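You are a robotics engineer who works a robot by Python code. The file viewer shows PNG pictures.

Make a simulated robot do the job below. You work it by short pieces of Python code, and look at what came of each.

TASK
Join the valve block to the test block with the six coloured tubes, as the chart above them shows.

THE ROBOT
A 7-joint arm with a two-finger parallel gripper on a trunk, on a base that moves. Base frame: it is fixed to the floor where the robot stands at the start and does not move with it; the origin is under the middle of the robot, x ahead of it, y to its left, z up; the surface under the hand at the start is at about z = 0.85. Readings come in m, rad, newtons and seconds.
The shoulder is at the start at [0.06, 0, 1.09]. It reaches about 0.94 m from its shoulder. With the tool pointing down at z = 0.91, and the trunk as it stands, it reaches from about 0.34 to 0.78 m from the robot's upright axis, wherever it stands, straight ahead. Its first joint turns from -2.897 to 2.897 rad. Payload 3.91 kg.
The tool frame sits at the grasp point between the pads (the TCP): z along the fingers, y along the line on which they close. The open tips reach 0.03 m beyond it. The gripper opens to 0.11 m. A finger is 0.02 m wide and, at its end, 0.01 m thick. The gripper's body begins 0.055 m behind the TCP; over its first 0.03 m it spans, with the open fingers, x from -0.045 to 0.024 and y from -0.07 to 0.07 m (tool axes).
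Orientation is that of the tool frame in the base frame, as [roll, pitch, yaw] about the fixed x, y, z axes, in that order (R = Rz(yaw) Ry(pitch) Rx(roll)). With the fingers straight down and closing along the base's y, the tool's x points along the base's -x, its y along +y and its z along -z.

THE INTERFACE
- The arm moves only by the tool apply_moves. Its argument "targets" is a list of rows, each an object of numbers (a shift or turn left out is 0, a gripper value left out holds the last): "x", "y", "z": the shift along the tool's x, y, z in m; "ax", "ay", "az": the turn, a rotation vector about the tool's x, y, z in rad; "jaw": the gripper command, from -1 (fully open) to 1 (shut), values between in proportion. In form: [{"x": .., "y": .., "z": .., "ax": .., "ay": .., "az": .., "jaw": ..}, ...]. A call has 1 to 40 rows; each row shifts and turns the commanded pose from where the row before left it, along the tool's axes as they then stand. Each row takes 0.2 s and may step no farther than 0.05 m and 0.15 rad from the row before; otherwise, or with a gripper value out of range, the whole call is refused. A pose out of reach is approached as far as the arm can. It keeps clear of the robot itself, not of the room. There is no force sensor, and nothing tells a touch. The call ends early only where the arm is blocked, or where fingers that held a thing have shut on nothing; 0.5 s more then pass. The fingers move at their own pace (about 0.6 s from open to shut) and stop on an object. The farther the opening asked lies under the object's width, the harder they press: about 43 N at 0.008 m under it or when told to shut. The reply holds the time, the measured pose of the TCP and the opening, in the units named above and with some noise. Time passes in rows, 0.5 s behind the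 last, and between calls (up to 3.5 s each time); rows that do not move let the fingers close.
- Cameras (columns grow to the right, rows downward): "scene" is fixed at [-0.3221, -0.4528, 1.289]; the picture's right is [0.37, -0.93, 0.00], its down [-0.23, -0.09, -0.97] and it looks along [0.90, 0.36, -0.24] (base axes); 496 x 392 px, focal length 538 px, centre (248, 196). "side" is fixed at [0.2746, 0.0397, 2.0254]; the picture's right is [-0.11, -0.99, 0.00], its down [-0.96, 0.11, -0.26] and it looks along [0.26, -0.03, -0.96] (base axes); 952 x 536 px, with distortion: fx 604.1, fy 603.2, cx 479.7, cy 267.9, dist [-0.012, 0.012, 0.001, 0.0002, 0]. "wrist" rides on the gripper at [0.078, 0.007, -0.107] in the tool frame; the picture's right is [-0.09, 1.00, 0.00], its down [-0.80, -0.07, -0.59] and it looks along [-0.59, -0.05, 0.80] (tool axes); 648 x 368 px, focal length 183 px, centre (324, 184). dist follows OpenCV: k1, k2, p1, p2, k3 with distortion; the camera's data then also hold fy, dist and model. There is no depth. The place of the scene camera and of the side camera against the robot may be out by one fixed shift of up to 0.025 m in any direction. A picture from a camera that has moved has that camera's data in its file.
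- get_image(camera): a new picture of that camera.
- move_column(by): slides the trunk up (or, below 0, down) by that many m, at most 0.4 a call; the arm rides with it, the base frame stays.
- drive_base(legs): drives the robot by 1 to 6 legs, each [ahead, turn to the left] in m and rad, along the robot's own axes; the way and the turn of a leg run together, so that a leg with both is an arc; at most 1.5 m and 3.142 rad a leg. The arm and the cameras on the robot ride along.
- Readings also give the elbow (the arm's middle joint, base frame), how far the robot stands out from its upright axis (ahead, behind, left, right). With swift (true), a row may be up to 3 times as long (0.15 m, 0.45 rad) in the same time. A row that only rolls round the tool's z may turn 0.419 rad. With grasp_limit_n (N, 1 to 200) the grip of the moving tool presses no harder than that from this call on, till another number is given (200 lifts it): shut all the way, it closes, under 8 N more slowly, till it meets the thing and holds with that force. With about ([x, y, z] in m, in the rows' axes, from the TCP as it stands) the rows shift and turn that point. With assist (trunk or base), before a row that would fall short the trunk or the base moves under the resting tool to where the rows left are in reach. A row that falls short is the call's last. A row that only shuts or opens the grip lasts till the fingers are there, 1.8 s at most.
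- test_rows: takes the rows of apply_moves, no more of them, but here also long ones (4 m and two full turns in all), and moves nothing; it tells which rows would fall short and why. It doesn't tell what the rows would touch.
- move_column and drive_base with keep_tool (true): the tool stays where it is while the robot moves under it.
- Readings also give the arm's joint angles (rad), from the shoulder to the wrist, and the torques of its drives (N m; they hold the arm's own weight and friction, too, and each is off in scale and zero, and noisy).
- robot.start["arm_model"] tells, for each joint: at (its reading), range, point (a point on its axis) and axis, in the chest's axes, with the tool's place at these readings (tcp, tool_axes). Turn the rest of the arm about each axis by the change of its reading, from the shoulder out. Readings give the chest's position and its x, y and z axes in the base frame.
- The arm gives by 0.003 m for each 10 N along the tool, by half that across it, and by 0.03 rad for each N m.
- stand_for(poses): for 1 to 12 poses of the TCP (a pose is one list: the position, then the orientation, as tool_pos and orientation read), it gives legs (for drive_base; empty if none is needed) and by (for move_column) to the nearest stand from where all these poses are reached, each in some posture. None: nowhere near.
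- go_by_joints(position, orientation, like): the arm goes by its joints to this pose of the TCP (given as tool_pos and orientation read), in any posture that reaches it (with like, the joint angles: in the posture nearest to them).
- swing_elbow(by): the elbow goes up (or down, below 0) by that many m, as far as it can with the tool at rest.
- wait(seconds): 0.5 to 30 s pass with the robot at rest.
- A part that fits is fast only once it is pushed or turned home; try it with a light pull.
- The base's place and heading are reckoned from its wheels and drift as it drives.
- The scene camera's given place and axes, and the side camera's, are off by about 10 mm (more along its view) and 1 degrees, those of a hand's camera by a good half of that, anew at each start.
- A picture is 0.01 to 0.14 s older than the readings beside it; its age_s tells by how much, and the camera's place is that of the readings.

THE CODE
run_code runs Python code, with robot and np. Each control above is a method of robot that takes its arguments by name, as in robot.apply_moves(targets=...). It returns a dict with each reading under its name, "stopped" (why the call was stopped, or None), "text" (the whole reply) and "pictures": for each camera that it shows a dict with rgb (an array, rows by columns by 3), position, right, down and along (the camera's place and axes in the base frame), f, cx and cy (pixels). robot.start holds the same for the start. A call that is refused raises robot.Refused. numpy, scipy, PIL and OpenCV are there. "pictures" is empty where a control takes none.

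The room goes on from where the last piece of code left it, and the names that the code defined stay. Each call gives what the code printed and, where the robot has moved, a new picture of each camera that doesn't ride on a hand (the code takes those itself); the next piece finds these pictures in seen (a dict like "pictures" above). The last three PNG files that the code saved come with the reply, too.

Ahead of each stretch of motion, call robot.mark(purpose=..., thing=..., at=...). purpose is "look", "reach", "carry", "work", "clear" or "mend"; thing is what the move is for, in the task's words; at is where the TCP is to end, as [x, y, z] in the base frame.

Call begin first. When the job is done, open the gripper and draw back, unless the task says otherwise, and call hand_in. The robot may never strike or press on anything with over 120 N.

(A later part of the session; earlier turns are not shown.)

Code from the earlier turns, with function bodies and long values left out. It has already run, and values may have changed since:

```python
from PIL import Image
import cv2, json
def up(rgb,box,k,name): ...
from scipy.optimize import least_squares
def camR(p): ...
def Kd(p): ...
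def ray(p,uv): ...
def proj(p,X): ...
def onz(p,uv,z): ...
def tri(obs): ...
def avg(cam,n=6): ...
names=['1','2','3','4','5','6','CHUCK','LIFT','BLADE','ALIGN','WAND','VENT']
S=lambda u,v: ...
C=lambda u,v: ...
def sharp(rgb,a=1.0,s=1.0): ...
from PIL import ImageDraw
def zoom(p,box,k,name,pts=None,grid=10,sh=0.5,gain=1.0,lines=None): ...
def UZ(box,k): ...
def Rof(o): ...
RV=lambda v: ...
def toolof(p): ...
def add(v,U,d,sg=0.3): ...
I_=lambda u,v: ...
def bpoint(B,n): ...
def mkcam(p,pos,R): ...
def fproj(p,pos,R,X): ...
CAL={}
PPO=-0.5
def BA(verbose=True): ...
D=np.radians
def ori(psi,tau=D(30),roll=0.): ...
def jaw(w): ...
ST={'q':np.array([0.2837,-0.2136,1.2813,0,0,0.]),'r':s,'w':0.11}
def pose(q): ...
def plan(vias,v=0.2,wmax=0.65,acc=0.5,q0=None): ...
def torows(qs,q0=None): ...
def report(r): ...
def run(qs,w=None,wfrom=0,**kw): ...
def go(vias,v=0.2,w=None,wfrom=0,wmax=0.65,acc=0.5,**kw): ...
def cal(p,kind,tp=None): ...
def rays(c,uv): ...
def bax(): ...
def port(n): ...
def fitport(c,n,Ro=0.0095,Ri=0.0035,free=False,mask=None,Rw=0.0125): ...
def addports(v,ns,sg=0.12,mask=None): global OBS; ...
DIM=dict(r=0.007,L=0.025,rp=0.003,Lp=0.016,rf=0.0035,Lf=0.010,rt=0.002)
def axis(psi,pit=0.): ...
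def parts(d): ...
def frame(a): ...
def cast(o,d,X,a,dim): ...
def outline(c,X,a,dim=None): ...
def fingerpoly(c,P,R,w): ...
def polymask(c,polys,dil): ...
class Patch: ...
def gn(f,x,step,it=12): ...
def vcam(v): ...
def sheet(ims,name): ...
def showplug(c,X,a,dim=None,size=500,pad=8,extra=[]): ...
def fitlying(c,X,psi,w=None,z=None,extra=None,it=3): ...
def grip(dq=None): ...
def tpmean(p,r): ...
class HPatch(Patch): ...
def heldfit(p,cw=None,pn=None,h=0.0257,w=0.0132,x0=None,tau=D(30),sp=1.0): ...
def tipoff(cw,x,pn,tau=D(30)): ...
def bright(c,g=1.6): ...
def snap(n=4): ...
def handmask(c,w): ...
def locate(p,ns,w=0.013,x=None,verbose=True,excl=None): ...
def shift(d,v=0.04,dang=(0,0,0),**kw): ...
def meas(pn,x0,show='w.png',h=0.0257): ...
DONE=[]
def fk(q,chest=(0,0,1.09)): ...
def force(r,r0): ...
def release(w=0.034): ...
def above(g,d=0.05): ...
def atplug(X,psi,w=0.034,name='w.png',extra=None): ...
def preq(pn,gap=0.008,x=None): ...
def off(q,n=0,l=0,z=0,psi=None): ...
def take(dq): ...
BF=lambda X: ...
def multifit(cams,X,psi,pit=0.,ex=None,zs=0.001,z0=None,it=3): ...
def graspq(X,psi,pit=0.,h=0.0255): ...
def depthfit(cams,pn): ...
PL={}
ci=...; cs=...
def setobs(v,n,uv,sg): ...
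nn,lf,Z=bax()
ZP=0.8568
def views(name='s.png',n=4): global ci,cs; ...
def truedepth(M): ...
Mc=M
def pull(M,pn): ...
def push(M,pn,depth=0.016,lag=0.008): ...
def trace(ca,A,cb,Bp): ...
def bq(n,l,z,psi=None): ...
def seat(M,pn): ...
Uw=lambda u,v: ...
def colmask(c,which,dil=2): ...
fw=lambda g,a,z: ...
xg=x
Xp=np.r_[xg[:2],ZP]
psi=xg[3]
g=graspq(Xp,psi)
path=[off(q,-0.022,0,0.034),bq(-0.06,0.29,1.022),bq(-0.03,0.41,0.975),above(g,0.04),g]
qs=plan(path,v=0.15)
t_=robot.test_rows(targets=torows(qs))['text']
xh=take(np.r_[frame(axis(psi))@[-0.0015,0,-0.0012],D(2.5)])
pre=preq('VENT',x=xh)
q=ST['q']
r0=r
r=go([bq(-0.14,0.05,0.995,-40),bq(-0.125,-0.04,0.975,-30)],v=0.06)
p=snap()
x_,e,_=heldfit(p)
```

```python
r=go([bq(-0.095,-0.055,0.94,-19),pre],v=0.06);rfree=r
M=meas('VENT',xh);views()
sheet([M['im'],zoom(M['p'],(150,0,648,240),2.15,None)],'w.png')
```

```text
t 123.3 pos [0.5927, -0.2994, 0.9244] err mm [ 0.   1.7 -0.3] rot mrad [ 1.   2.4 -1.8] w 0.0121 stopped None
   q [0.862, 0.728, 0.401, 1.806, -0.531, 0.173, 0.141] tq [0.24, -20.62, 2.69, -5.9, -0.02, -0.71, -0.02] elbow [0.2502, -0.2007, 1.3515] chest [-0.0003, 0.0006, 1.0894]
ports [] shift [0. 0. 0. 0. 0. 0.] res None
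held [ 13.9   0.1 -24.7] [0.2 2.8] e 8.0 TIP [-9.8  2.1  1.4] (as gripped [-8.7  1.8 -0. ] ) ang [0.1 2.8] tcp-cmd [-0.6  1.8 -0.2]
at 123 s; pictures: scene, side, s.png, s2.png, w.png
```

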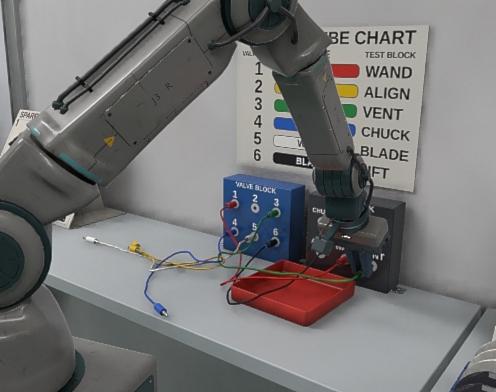

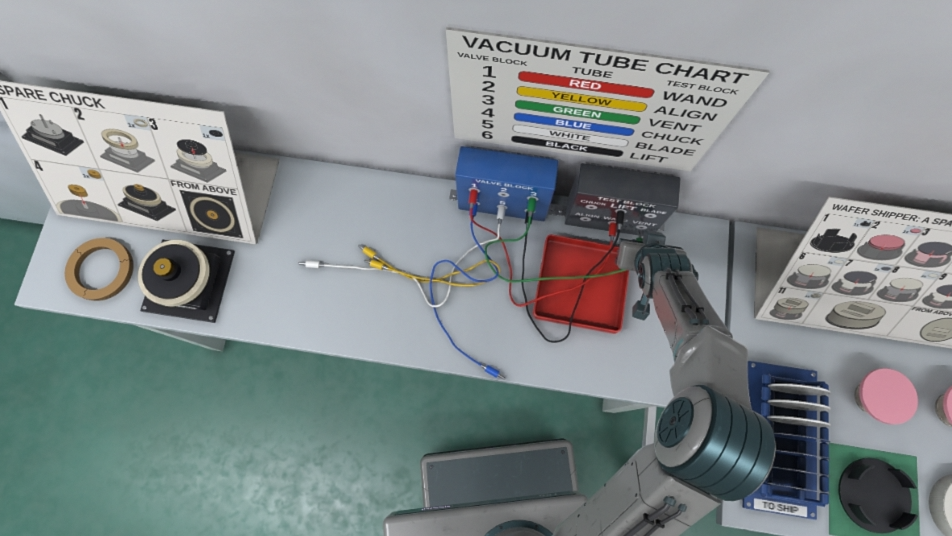

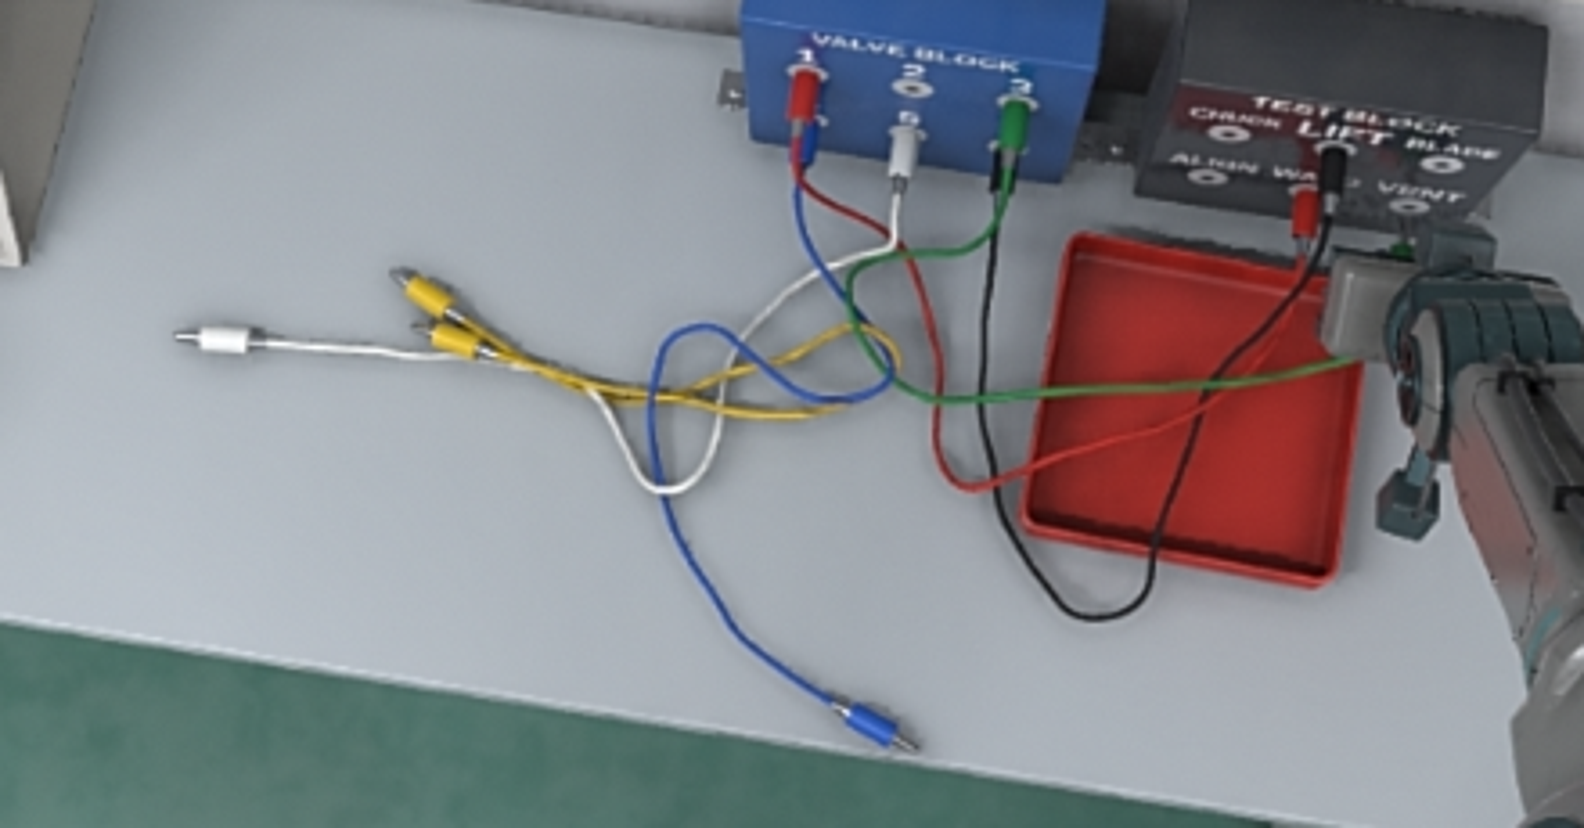

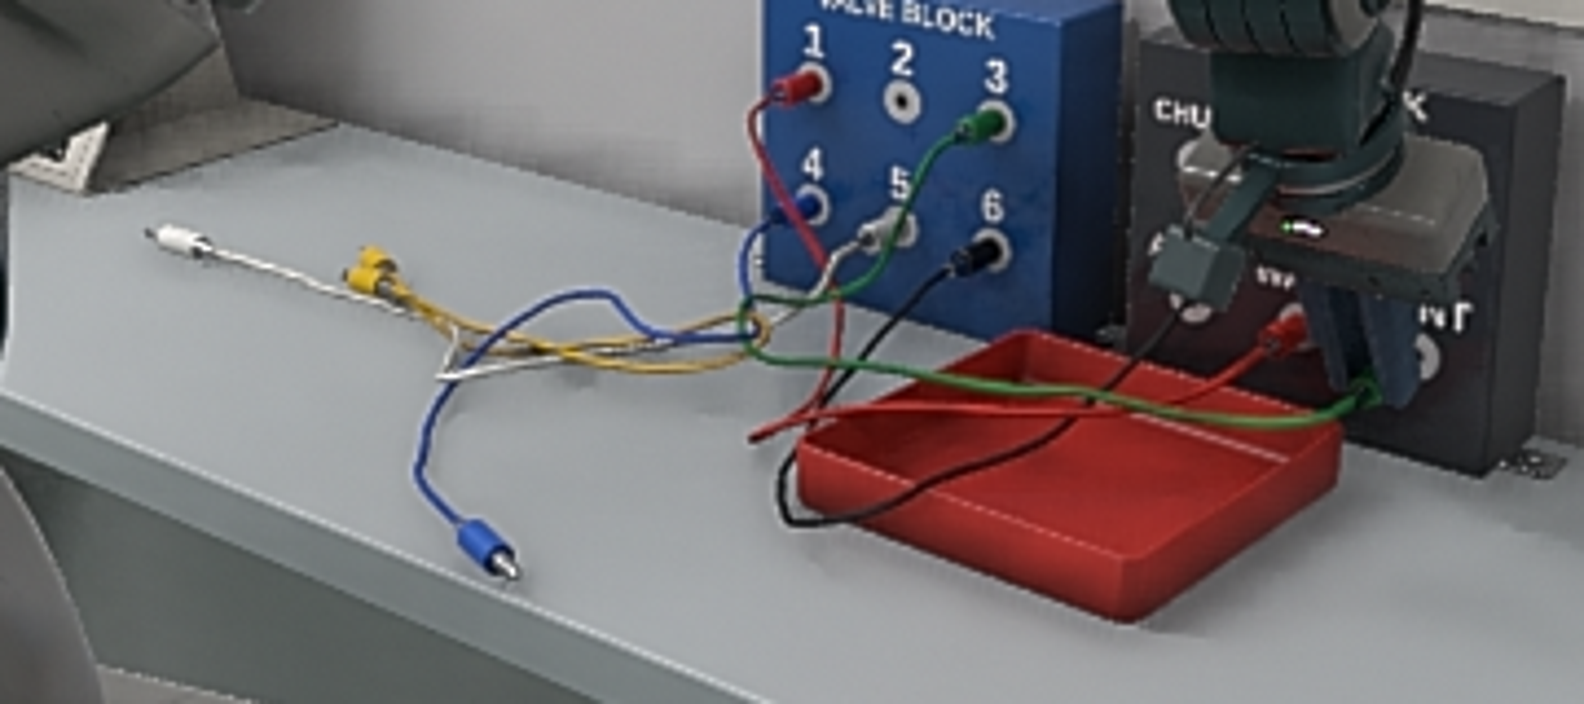

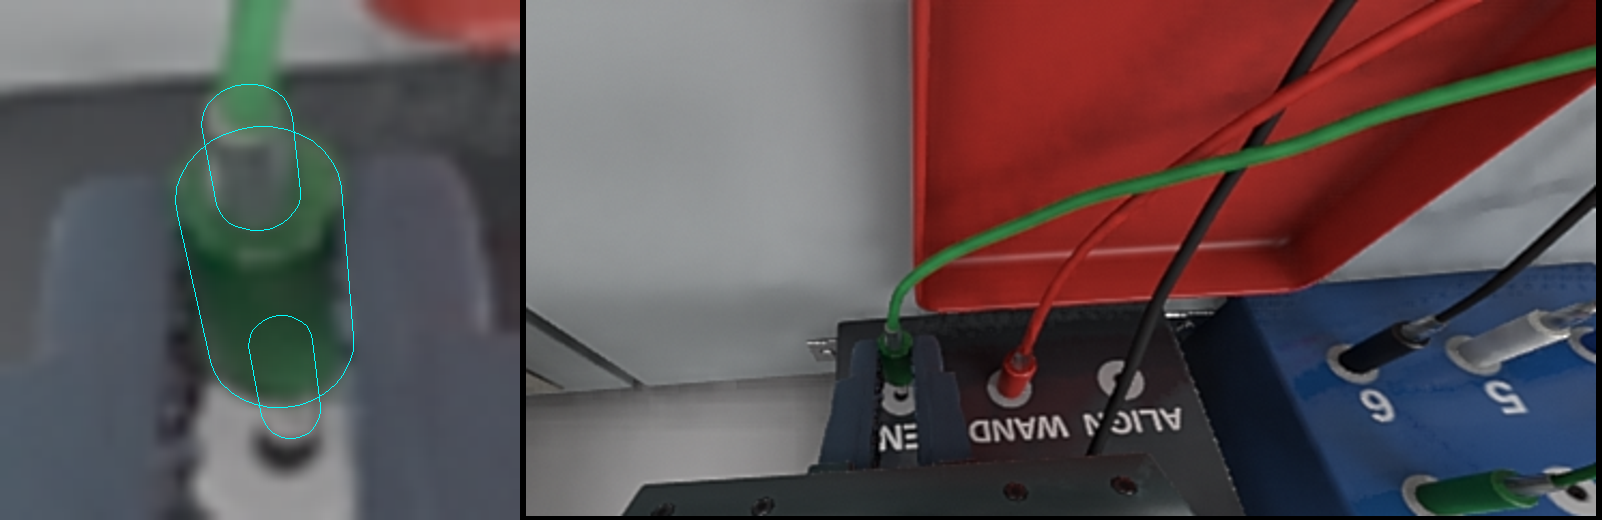

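```python
def locate2(p,pn,x,verbose=True):
    P0_,R0_=p['tp'];c=cal(p,'wrist',p['tp']);m=handmask(c,0.0135)|polymask(c,outline(cal(p,'wrist',(np.zeros(3),ori(0))),x[:3],axis(x[3],x[4])),1)
    for n in DONE:
        if (port(n)-nn*0.04-c['position'])@c['along']>0.04: m|=polymask(c,[outline(c,port(n)-nn*0.014,nn)[0]],1)
    m|=colmask(c,'ygr',1);ob=[]
    for n in names:
        uv=proj(c,port(n))[0]
        if not(0<uv[0]<647 and 0<uv[1]<367) or (port(n)-c['position'])@c['along']<0.03: continue
        a=np.linspace(0,6.28,24);e=np.round(proj(c,port(n)+0.0095*(np.outer(np.cos(a),lf)+np.outer(np.sin(a),Z)))).astype(int).clip(0,[647,367])
        if m[e[:,1],e[:,0]].mean()>(0.8 if n==pn else 0.55): continue
        f=fitport(c,n,0.0106,0.0036,mask=~m)
        if f is not None and f[3]<13 and f[2][0]>40 and np.abs(f[1]).max()<4: ob.append((n,f[0],f[3],f[1]))
    sg=np.array([(0.25 if o[0] in DONE else 0.12)+0.25*(abs(o[1][0]-324)/250)**2 for o in ob])
    def res(d):
        P=P0_+d[:3];R=RV(d[3:])@R0_
        return np.r_[((fproj(p,P+R@CAL['wp'],R@CAL['wR'],np.array([port(o[0]) for o in ob]))+PPO-np.array([o[1] for o in ob]))/sg[:,None]).ravel(),d[:3]/0.0007,d[3:]/0.0015]
    d=least_squares(res,np.zeros(6),x_scale=1e-3,loss='soft_l1',f_scale=2).x if ob else np.zeros(6)
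    if verbose: print('ports',[(o[0],round(o[2]),o[3].round(1).tolist()) for o in ob],'shift',(d*1000).round(1),'res',res(d)[:-6].round(1) if ob else None)
    return cal(p,'wrist',(P0_+d[:3],RV(d[3:])@R0_))
def meas(pn,x0,show='w.png',h=0.0247,p=None):
    p=p or snap();cw=locate2(p,pn,x0);x,e,cb=heldfit(p,cw,pn,x0=x0,h=h,sp=0.4)
    o,a,P=tipoff(cw,x,pn);o0=tipoff(cw,x0,pn)[0]
    print('held',(x[:3]*1000).round(1),np.degrees(x[3:]).round(1),'e %.1f'%e,'TIP',(o*1000).round(1),'(as gripped',(o0*1000).round(1),') ang',np.degrees(a).round(1),'tcp',((BF(P)-BF(port(pn)))*1000).round(1))
    im=showplug(bright(cb),x[:3],axis(x[3],x[4]),size=520)
    if show: sheet([im,zoom(bright(cb),(302,143,342,183),13,None,sh=0)],show)
    return dict(p=p,cw=cw,x=x,o=o,o0=o0,a=a,P=P,im=im)
M=meas('VENT',xh,p=M['p'])
```

```text
ports [('3', 12, [0.5, 0.1]), ('5', 10, [0.4, 0.3]), ('6', 10, [0.7, 0.2]), ('WAND', 8, [0.8, 0.0]), ('VENT', 8, [0.7, -0.2])] shift [-0.2 -0.7  0.2 -0.9  0.1  0.5] res [ 0.1 -0.2  0.3 -0.2 -0.2 -0.3 -0.4 -0.4 -0.   0.4]
held [ 13.9   0.1 -24.7] [0.2 2.5] e 7.6 TIP [-9.8  1.4  1.4] (as gripped [-8.7  1.   0.1] ) ang [0.1 2.4] tcp [-51.9   1.3  24.9]
at 123 s; pictures: w.png
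```

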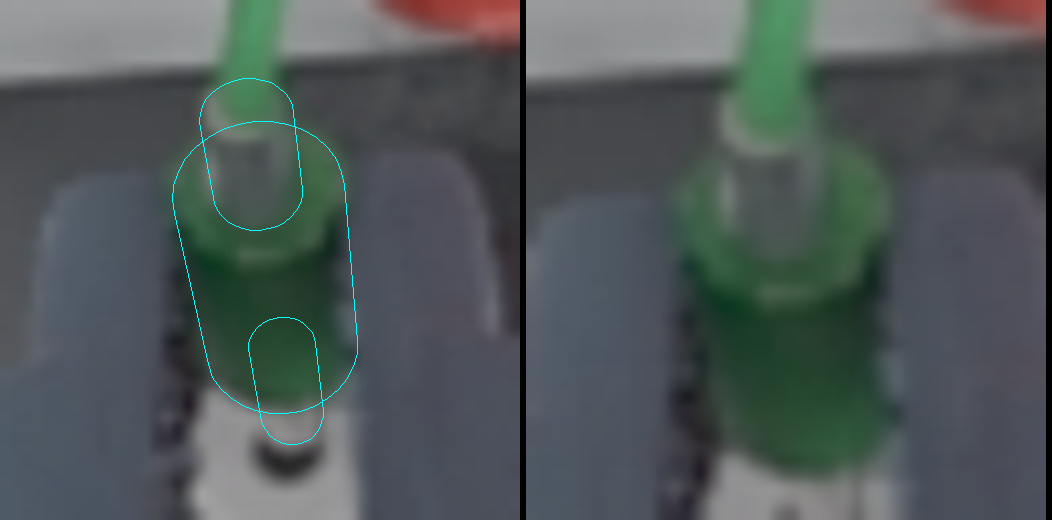

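```python
M=seat(M,'VENT');views(n=6)
zoom(ci,(290,215,530,390),6,'s.png');zoom(cs,(75,225,255,325),8.5,'s2.png')
```

```text
t 125.2 pos [0.6146, -0.3071, 0.9244] err mm [-9.7  3.8  0.3] rot mrad [ 7.4 25.8  3.3] w 0.0121 stopped None
   q [0.869, 0.791, 0.45, 1.698, -0.59, 0.255, 0.176] tq [-1.35, -23.44, 5.57, -14.6, -0.22, -4.54, -0.01] elbow [0.2607, -0.2136, 1.3335] chest [-0.0016, 0.0002, 1.0894]
force [20.2 -2.  -0.3]
ports [('6', 10, [0.8, -0.3]), ('CHUCK', 4, [0.9, -0.6]), ('WAND', 9, [0.5, -0.2])] shift [-0.1 -0.6  0.4  0.5  0.1 -0.4] res [-0.3 -0.6 -0.3  1.   0.4 -1. ]
held [ 13.   -0.4 -24.7] [-0.9  0.6] e 5.8 TIP [12.7 -1.1 -0.2] (as gripped [13.6 -0.1  0.7] ) ang [-0.7 -0.1] tcp [-28.2  -0.4  24.8]
depth on axis 12.9
NOT SEATED?
at 125 s; pictures: scene, side, w.png, s.png, s2.png
```

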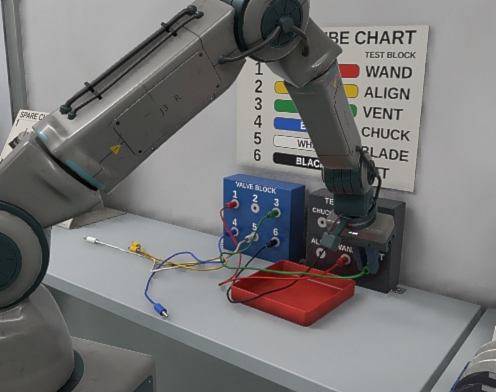

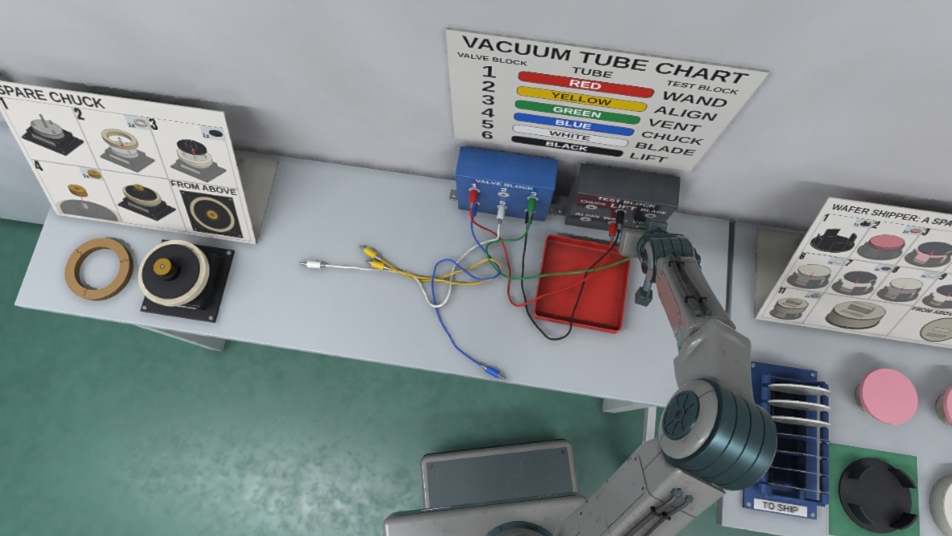

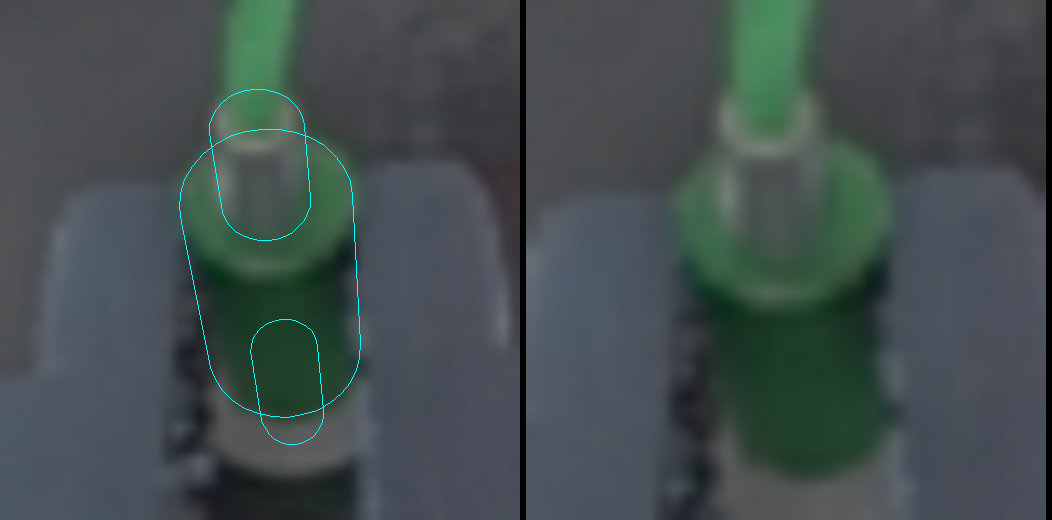

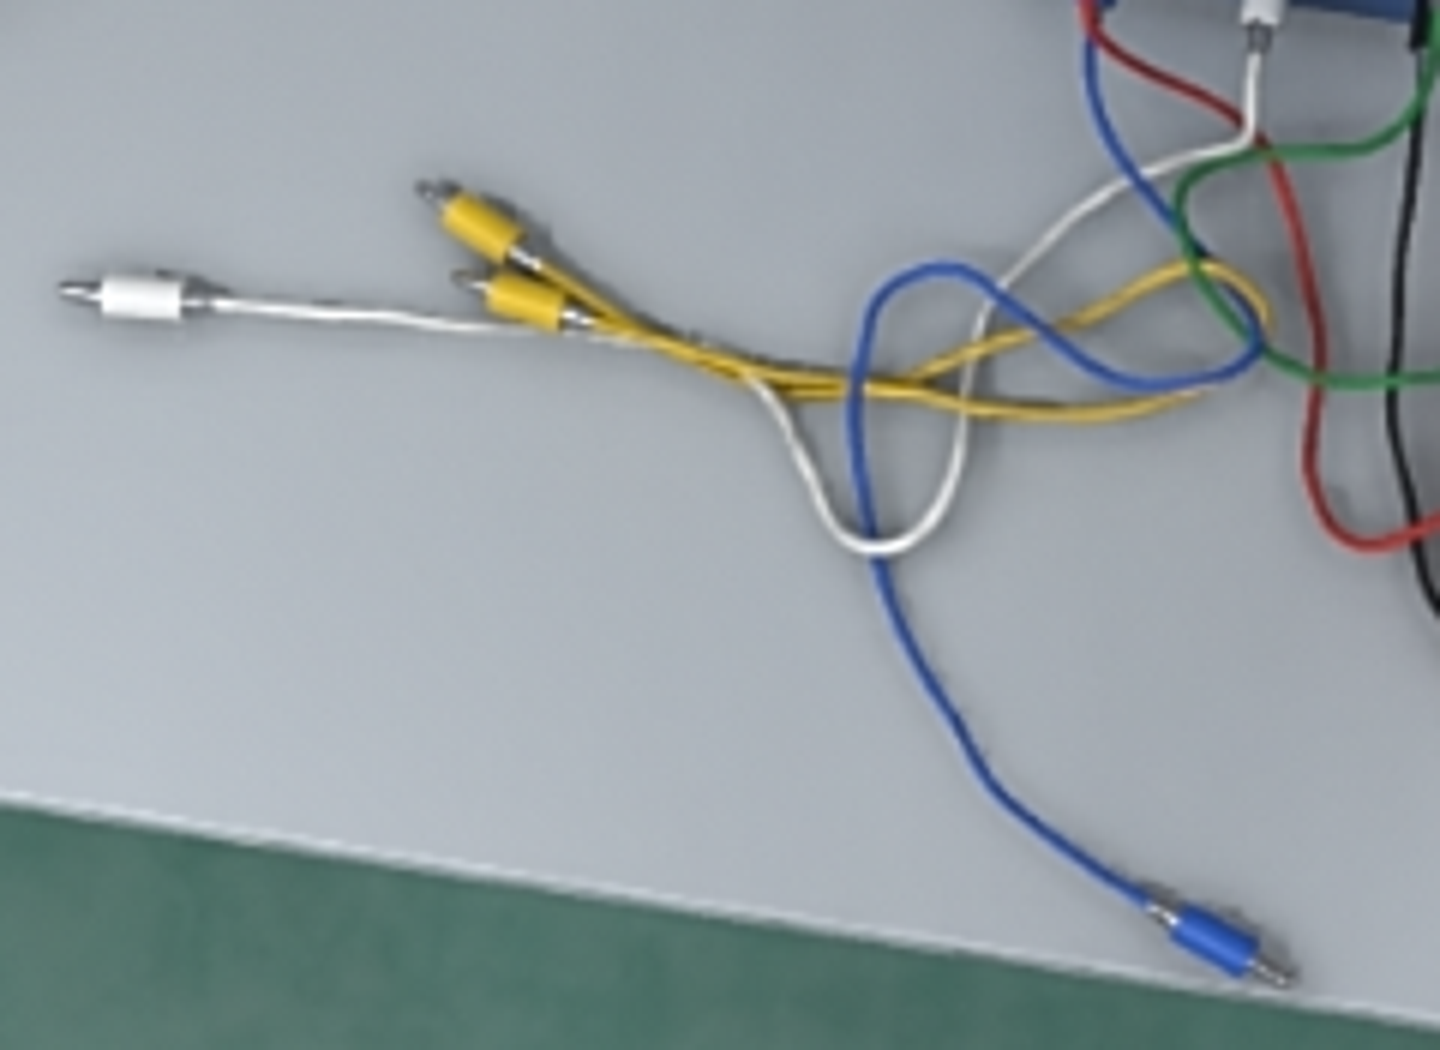

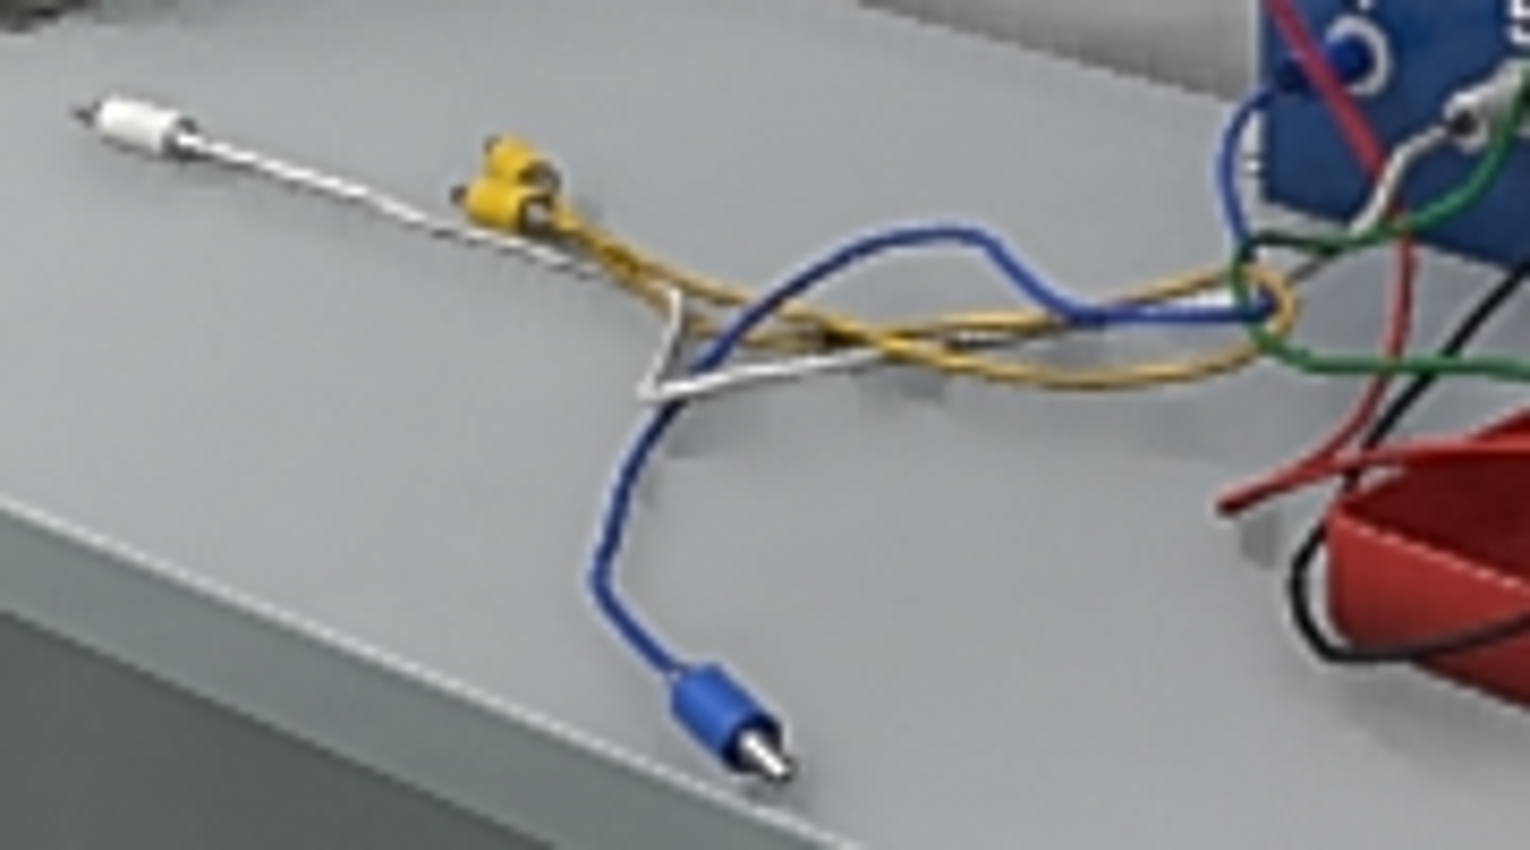

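```python
Mb=M
r=shift([0.005,0.0005,0.0002],v=0.015,dang=(0,D(0.5),0));print('force',force(r,rfree));M=meas('VENT',M['x']);print('depth %.1f'%(1000*truedepth(M)))
sheet([zoom(bright(m_['p']),(307,148,337,192),17,None,sh=0) for m_ in(Mc,Mb,M)],'w2.png')
```

```text
t 126.2 pos [0.6148, -0.3071, 0.9245] err mm [-14.5   4.6   0.2] rot mrad [ 9.1 39.5  2.2] w 0.0121 stopped None
   q [0.871, 0.796, 0.452, 1.691, -0.588, 0.264, 0.173] tq [-2.18, -24.59, 7.12, -17.96, -0.36, -6.67, -0.04] elbow [0.2625, -0.2137, 1.3305] chest [-0.0021, 0.001, 1.0896]
force [30.6 -2.6 -1.6]
ports [('6', 10, [0.0, 0.2]), ('CHUCK', 4, [0.1, -0.3]), ('WAND', 9, [-0.1, 0.2])] shift [-0.2 -0.1  0.2  0.1  0.1 -0.3] res [-0.6 -0.7 -0.1  0.9  0.4 -0.9]
held [ 13.2  -0.4 -24.8] [-0.9  0.8] e 5.2 TIP [13.  -1.1 -0.3] (as gripped [12.8 -1.  -0.3] ) ang [-0.7 -0.3] tcp [-28.   -0.4  24.9]
depth 13.0
at 126 s; pictures: scene, side, w.png, w2.png
```

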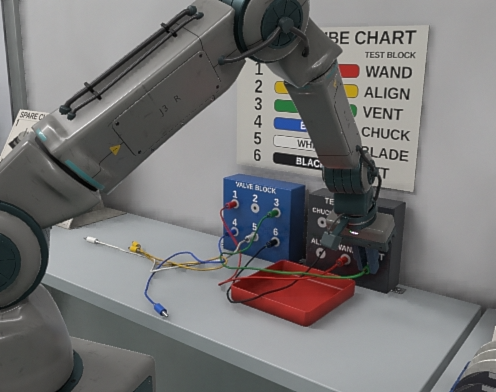

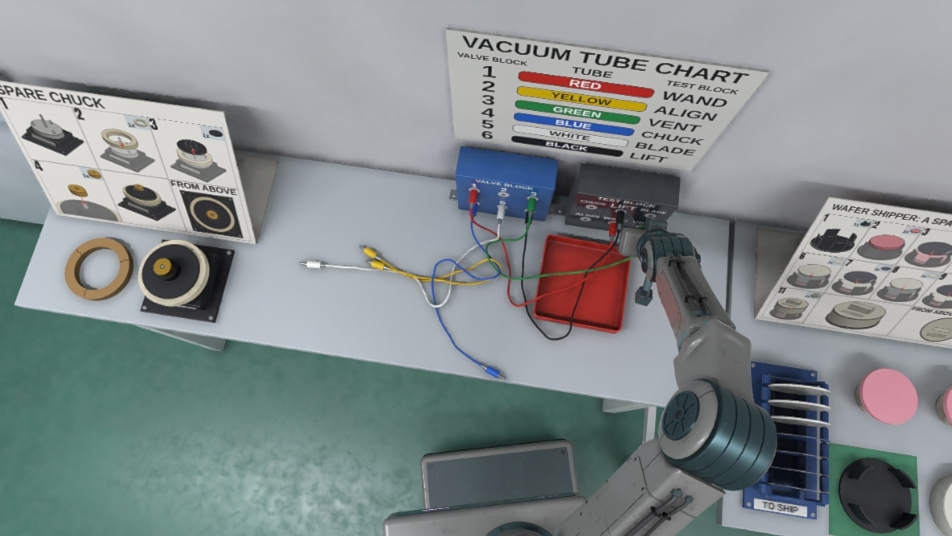

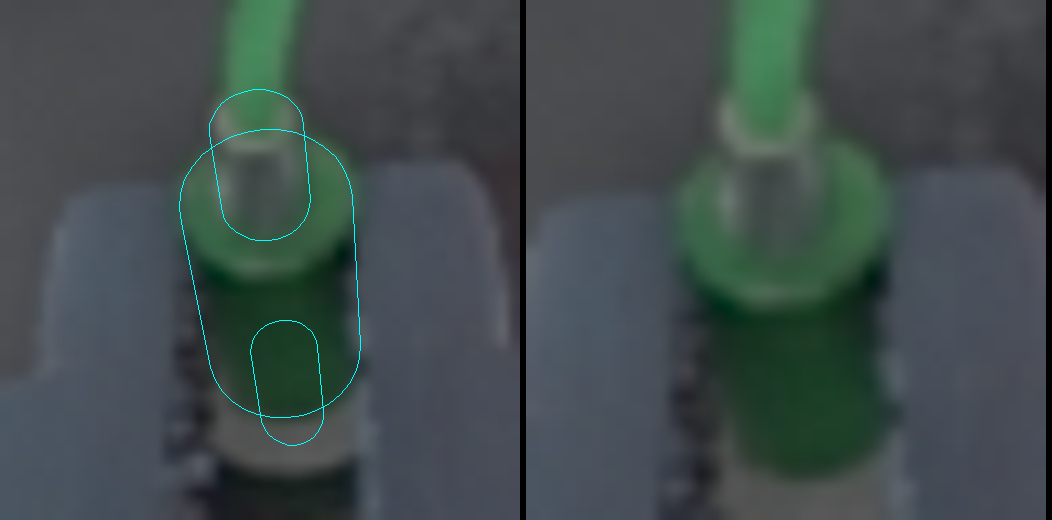

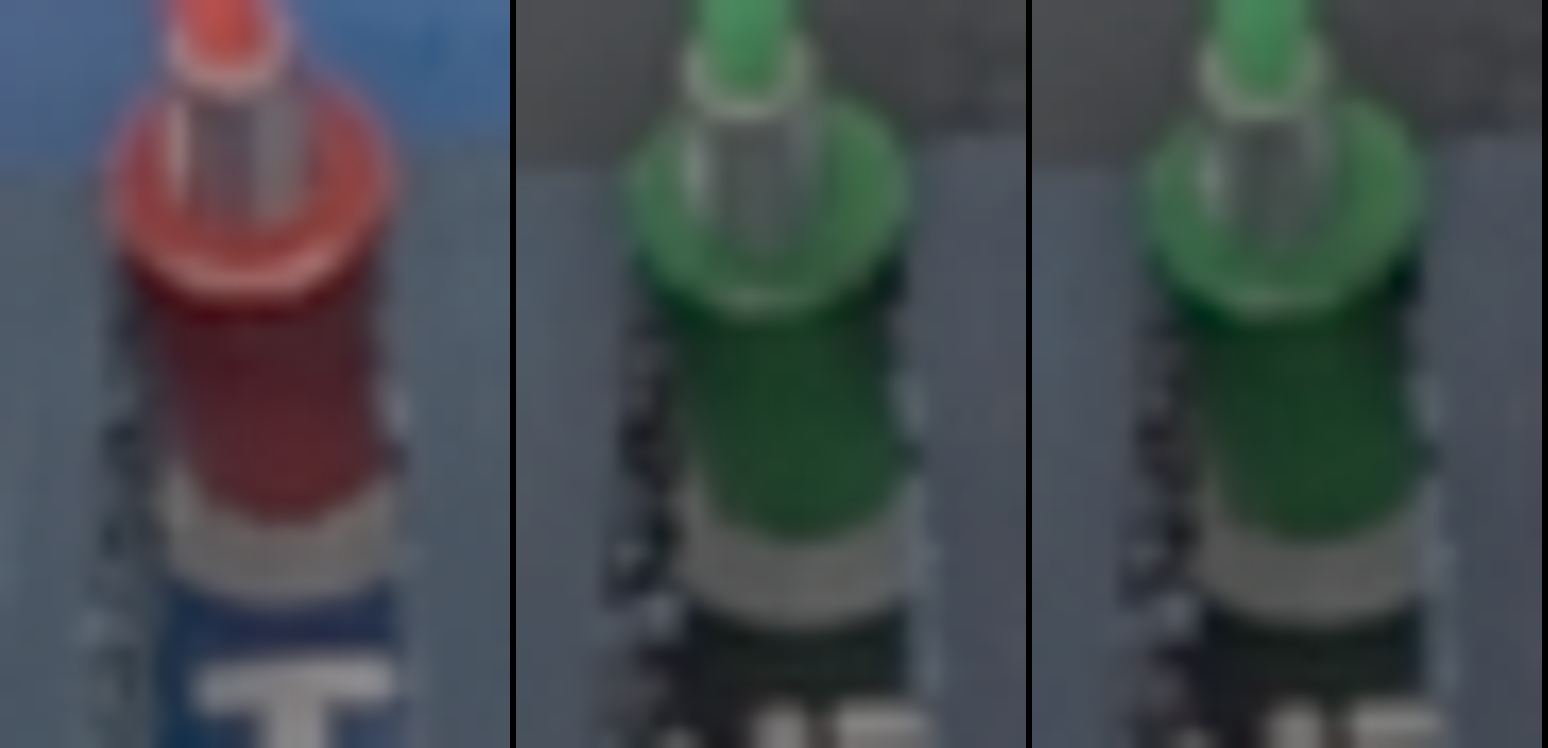

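```python
Mv=M;M=pull(M,'VENT');print('depth %.1f'%(1000*truedepth(M)))
views(n=6);Ua=UZ((290,215),6);Ub=UZ((75,225),8.5);ims=[]
for n,a,b,ps in(('ya',(483,229),(520,160),42),('yb',(525,303),(500,203),62),('w',(143,297),(137,125),80),('b',(1214,940),(725,718),-125)):
    X,e=tri([(ci,Ua(*a)),(cs,Ub(*b))]);X2,p_,e2=fitlying(ci,onz(ci,Ua(*a),ZP),D(ps));print(n,X,e[0],X2,np.degrees(p_),BF(X2));PL[n]=np.r_[X2,p_,0]
    ims.append(showplug(ci,X2,axis(p_),size=390))
sheet(ims,'s.png')
zoom(cs,(115,230,165,270),22,'s2.png',lines=sum([outline(cs,PL[n][:3],axis(PL[n][3])) for n in('ya','yb')],[]))
```

```text
t 127.1 pos [0.6144, -0.3069, 0.9241] err mm [ 0.4  0.7 -0.2] rot mrad [-0.4  3.8 -0.8] w 0.0121 stopped None
   q [0.867, 0.778, 0.44, 1.717, -0.588, 0.232, 0.182] tq [1.07, -22.68, 3.93, -7.23, 0.09, -0.81, -0.1] elbow [0.2628, -0.212, 1.337] chest [0.0003, -0.0001, 1.0898]
force [-1.8  0.   4.9]
ports [('CHUCK', 4, [0.4, -0.5]), ('WAND', 11, [0.0, 0.0]), ('VENT', 3, [0.5, -0.1])] shift [-0.5 -0.4  0.3  1.1  0.  -0.3] res [-0.4  0.7  1.3 -0.8 -0.3 -0.1]
held [ 13.3  -0.3 -24.8] [-0.8  0.8] e 6.0 TIP [12.9 -0.9 -0.1] (as gripped [12.8 -1.  -0.1] ) ang [-0.8  0.6] tcp [-28.5  -0.2  24.4]
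depth 13.2
ya [0.6586 0.2215 0.8617] 0.0004871411904514267 [0.6589 0.2226 0.8568] 44.96890649510839 [-0.1227  0.4681  0.8568]
yb [0.6316 0.2098 0.8603] 9.444762654026096e-06 [0.6317 0.2091 0.8568] 60.829833076076106 [-0.1455  0.448   0.8568]
w [0.6473 0.3368 0.8593] 0.0006778466849266062 [0.6485 0.3369 0.8568] 78.66635865970972 [-0.1623  0.5758  0.8568]
b [0.3992 0.0058 0.8573] 0.00033000930585722933 [0.3999 0.0052 0.8568] -127.91588102584524 [-0.3167  0.1911  0.8568]
at 127 s; pictures: scene, side, w.png, s.png, s2.png
```

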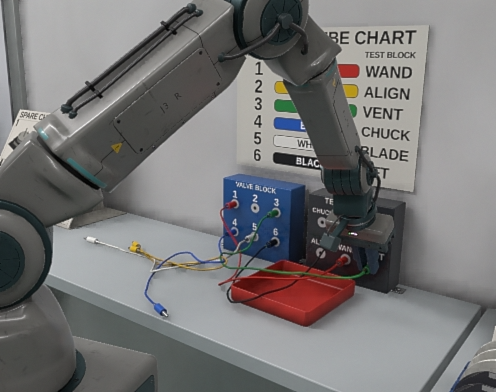

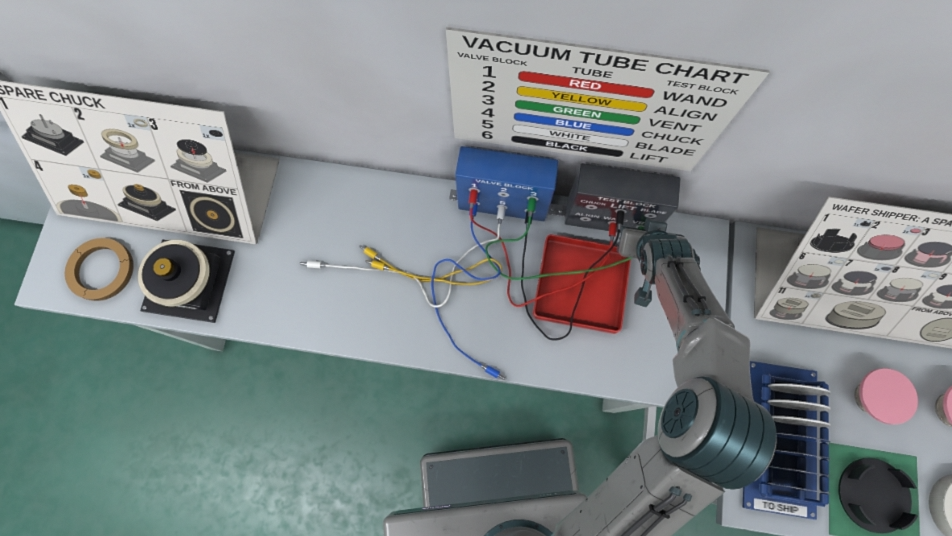

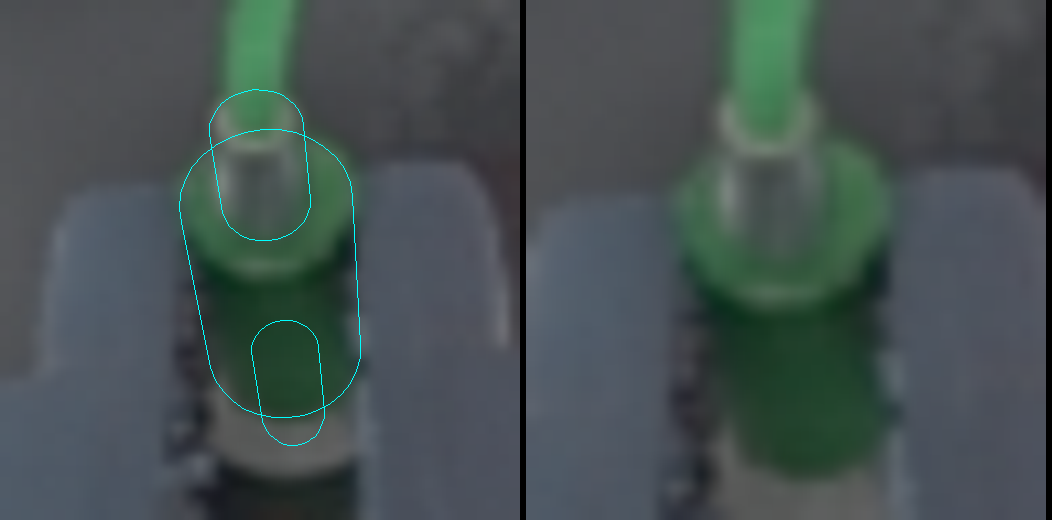

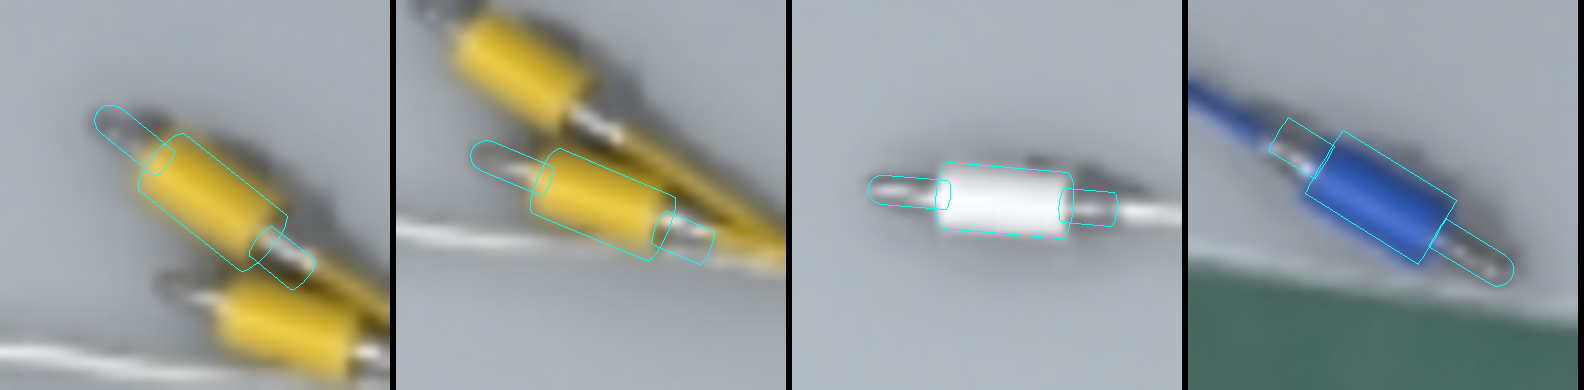

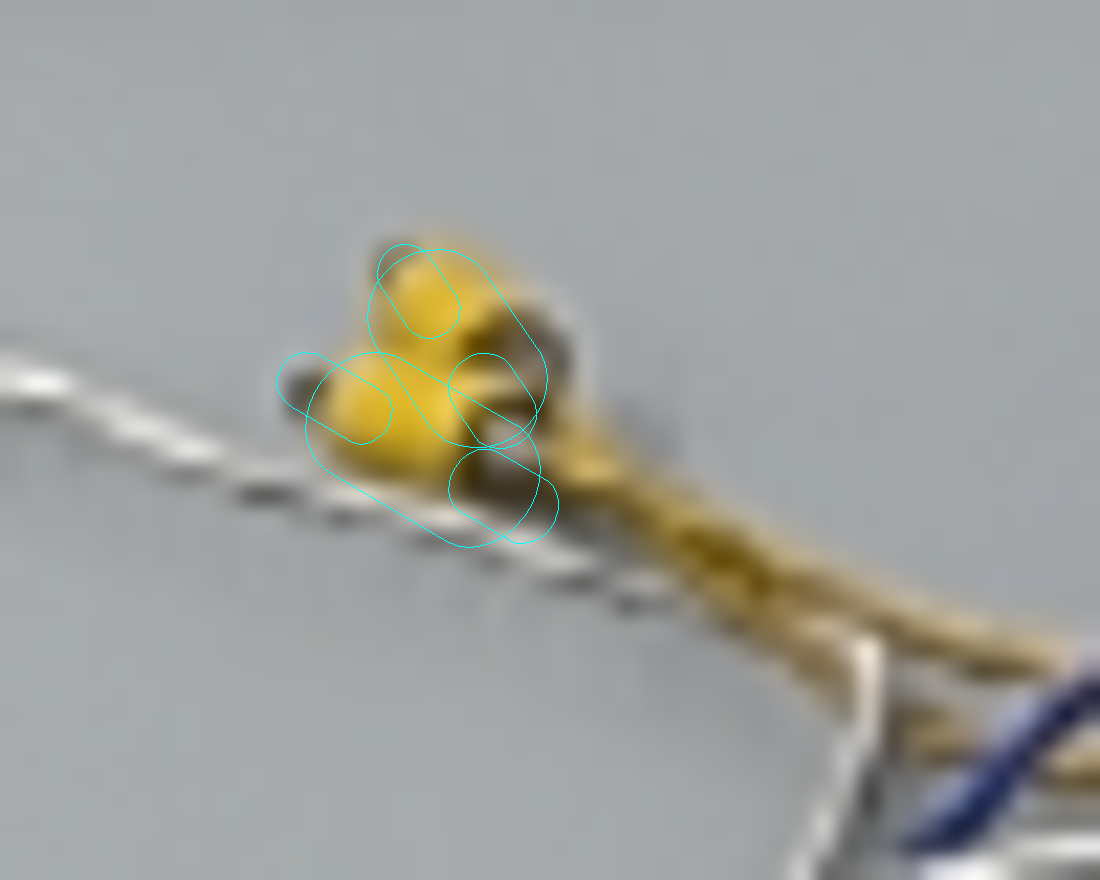

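```python
x=PL['w'];Xp=x[:3].copy();psi=x[3];g=graspq(Xp,psi);q=ST['q']
path=[off(q,-0.025,0,0.04),bq(-0.1,0.0,1.01),bq(-0.15,0.3,1.01,25),above(g,0.06),g]
qs=plan(path,v=0.2,wmax=0.7);t_=robot.test_rows(targets=torows(qs))['text'];print(len(qs),t_)
def rect(c,pn,k=9):
    a,b=np.meshgrid(np.arange(-13,13,1/k),np.arange(10,-45,-1/k));X=port(pn)+b[...,None]/1000*nn-a[...,None]/1000*lf
    uv=proj(c,X.reshape(-1,3)).reshape(a.shape+(2,)).astype(np.float32)
    im=Image.fromarray(cv2.remap(np.asarray(bright(c,1.3)['rgb'],np.float32),uv[...,0],uv[...,1],cv2.INTER_CUBIC).clip(0,255).astype(np.uint8));d=ImageDraw.Draw(im)
    for y in(10,36,46): d.line([0,y*k,30,y*k],fill=(0,255,255));d.line([im.width-30,y*k,im.width,y*k],fill=(0,255,255))
    d.text((3,3),pn,fill=(255,255,0));return im
if t_.startswith('every'):
    DONE.append('VENT');release(0.03)
    ST['thing']='white tube';robot.mark(purpose='reach',thing='white tube',at=g[:3].tolist())
    r=run(qs);dq=atplug(Xp,psi,0.03)
    ci=cal(avg('side',10),'side');cs=cal(avg('scene',10),'scene')
    sheet([rect(ci,n,7) for n in['1','4','5','3','6','LIFT','WAND','VENT']],'d.png')
    zoom(cs,(215,190,395,290),8.5,'s2.png',lines=[outline(cs,port(n)-nn*(DIM['L']/2+0.0015),nn)[0] for n in DONE])
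```

```text
23 every row is in reach
t 127.8 pos [0.6136, -0.3081, 0.9252] err mm [-0.4 -0.5  0.9] rot mrad [ 4.6 -4.8  1.3] w 0.0303 stopped None
   q [0.876, 0.778, 0.447, 1.721, -0.586, 0.225, 0.178] tq [-0.12, -20.44, 3.2, -5.91, -0.06, -0.65, -0.01] elbow [0.2579, -0.2114, 1.3358] chest [-0.0002, -0.001, 1.0892]
t 132.9 pos [0.6456, 0.3251, 0.8819] err mm [-0.1  1.9  0.2] rot mrad [-0.5  0.6  0.9] w 0.0303 stopped None
   q [0.168, 1.223, 0.993, 1.396, -0.771, 0.639, -0.569] tq [0.47, -23.28, 8.11, -3.53, 0.21, -0.6, 0.02] elbow [0.4224, -0.0295, 1.1982] chest [-0.0003, -0.0009, 1.0893]
plug [0.6478 0.3355 0.8568] 79.2 deg e 19.2 corr(a,l,z) mm [-3.5 -0.4 -0.3] dpsi 0.7
at 133 s; pictures: scene, side, w.png, d.png, s2.png
```

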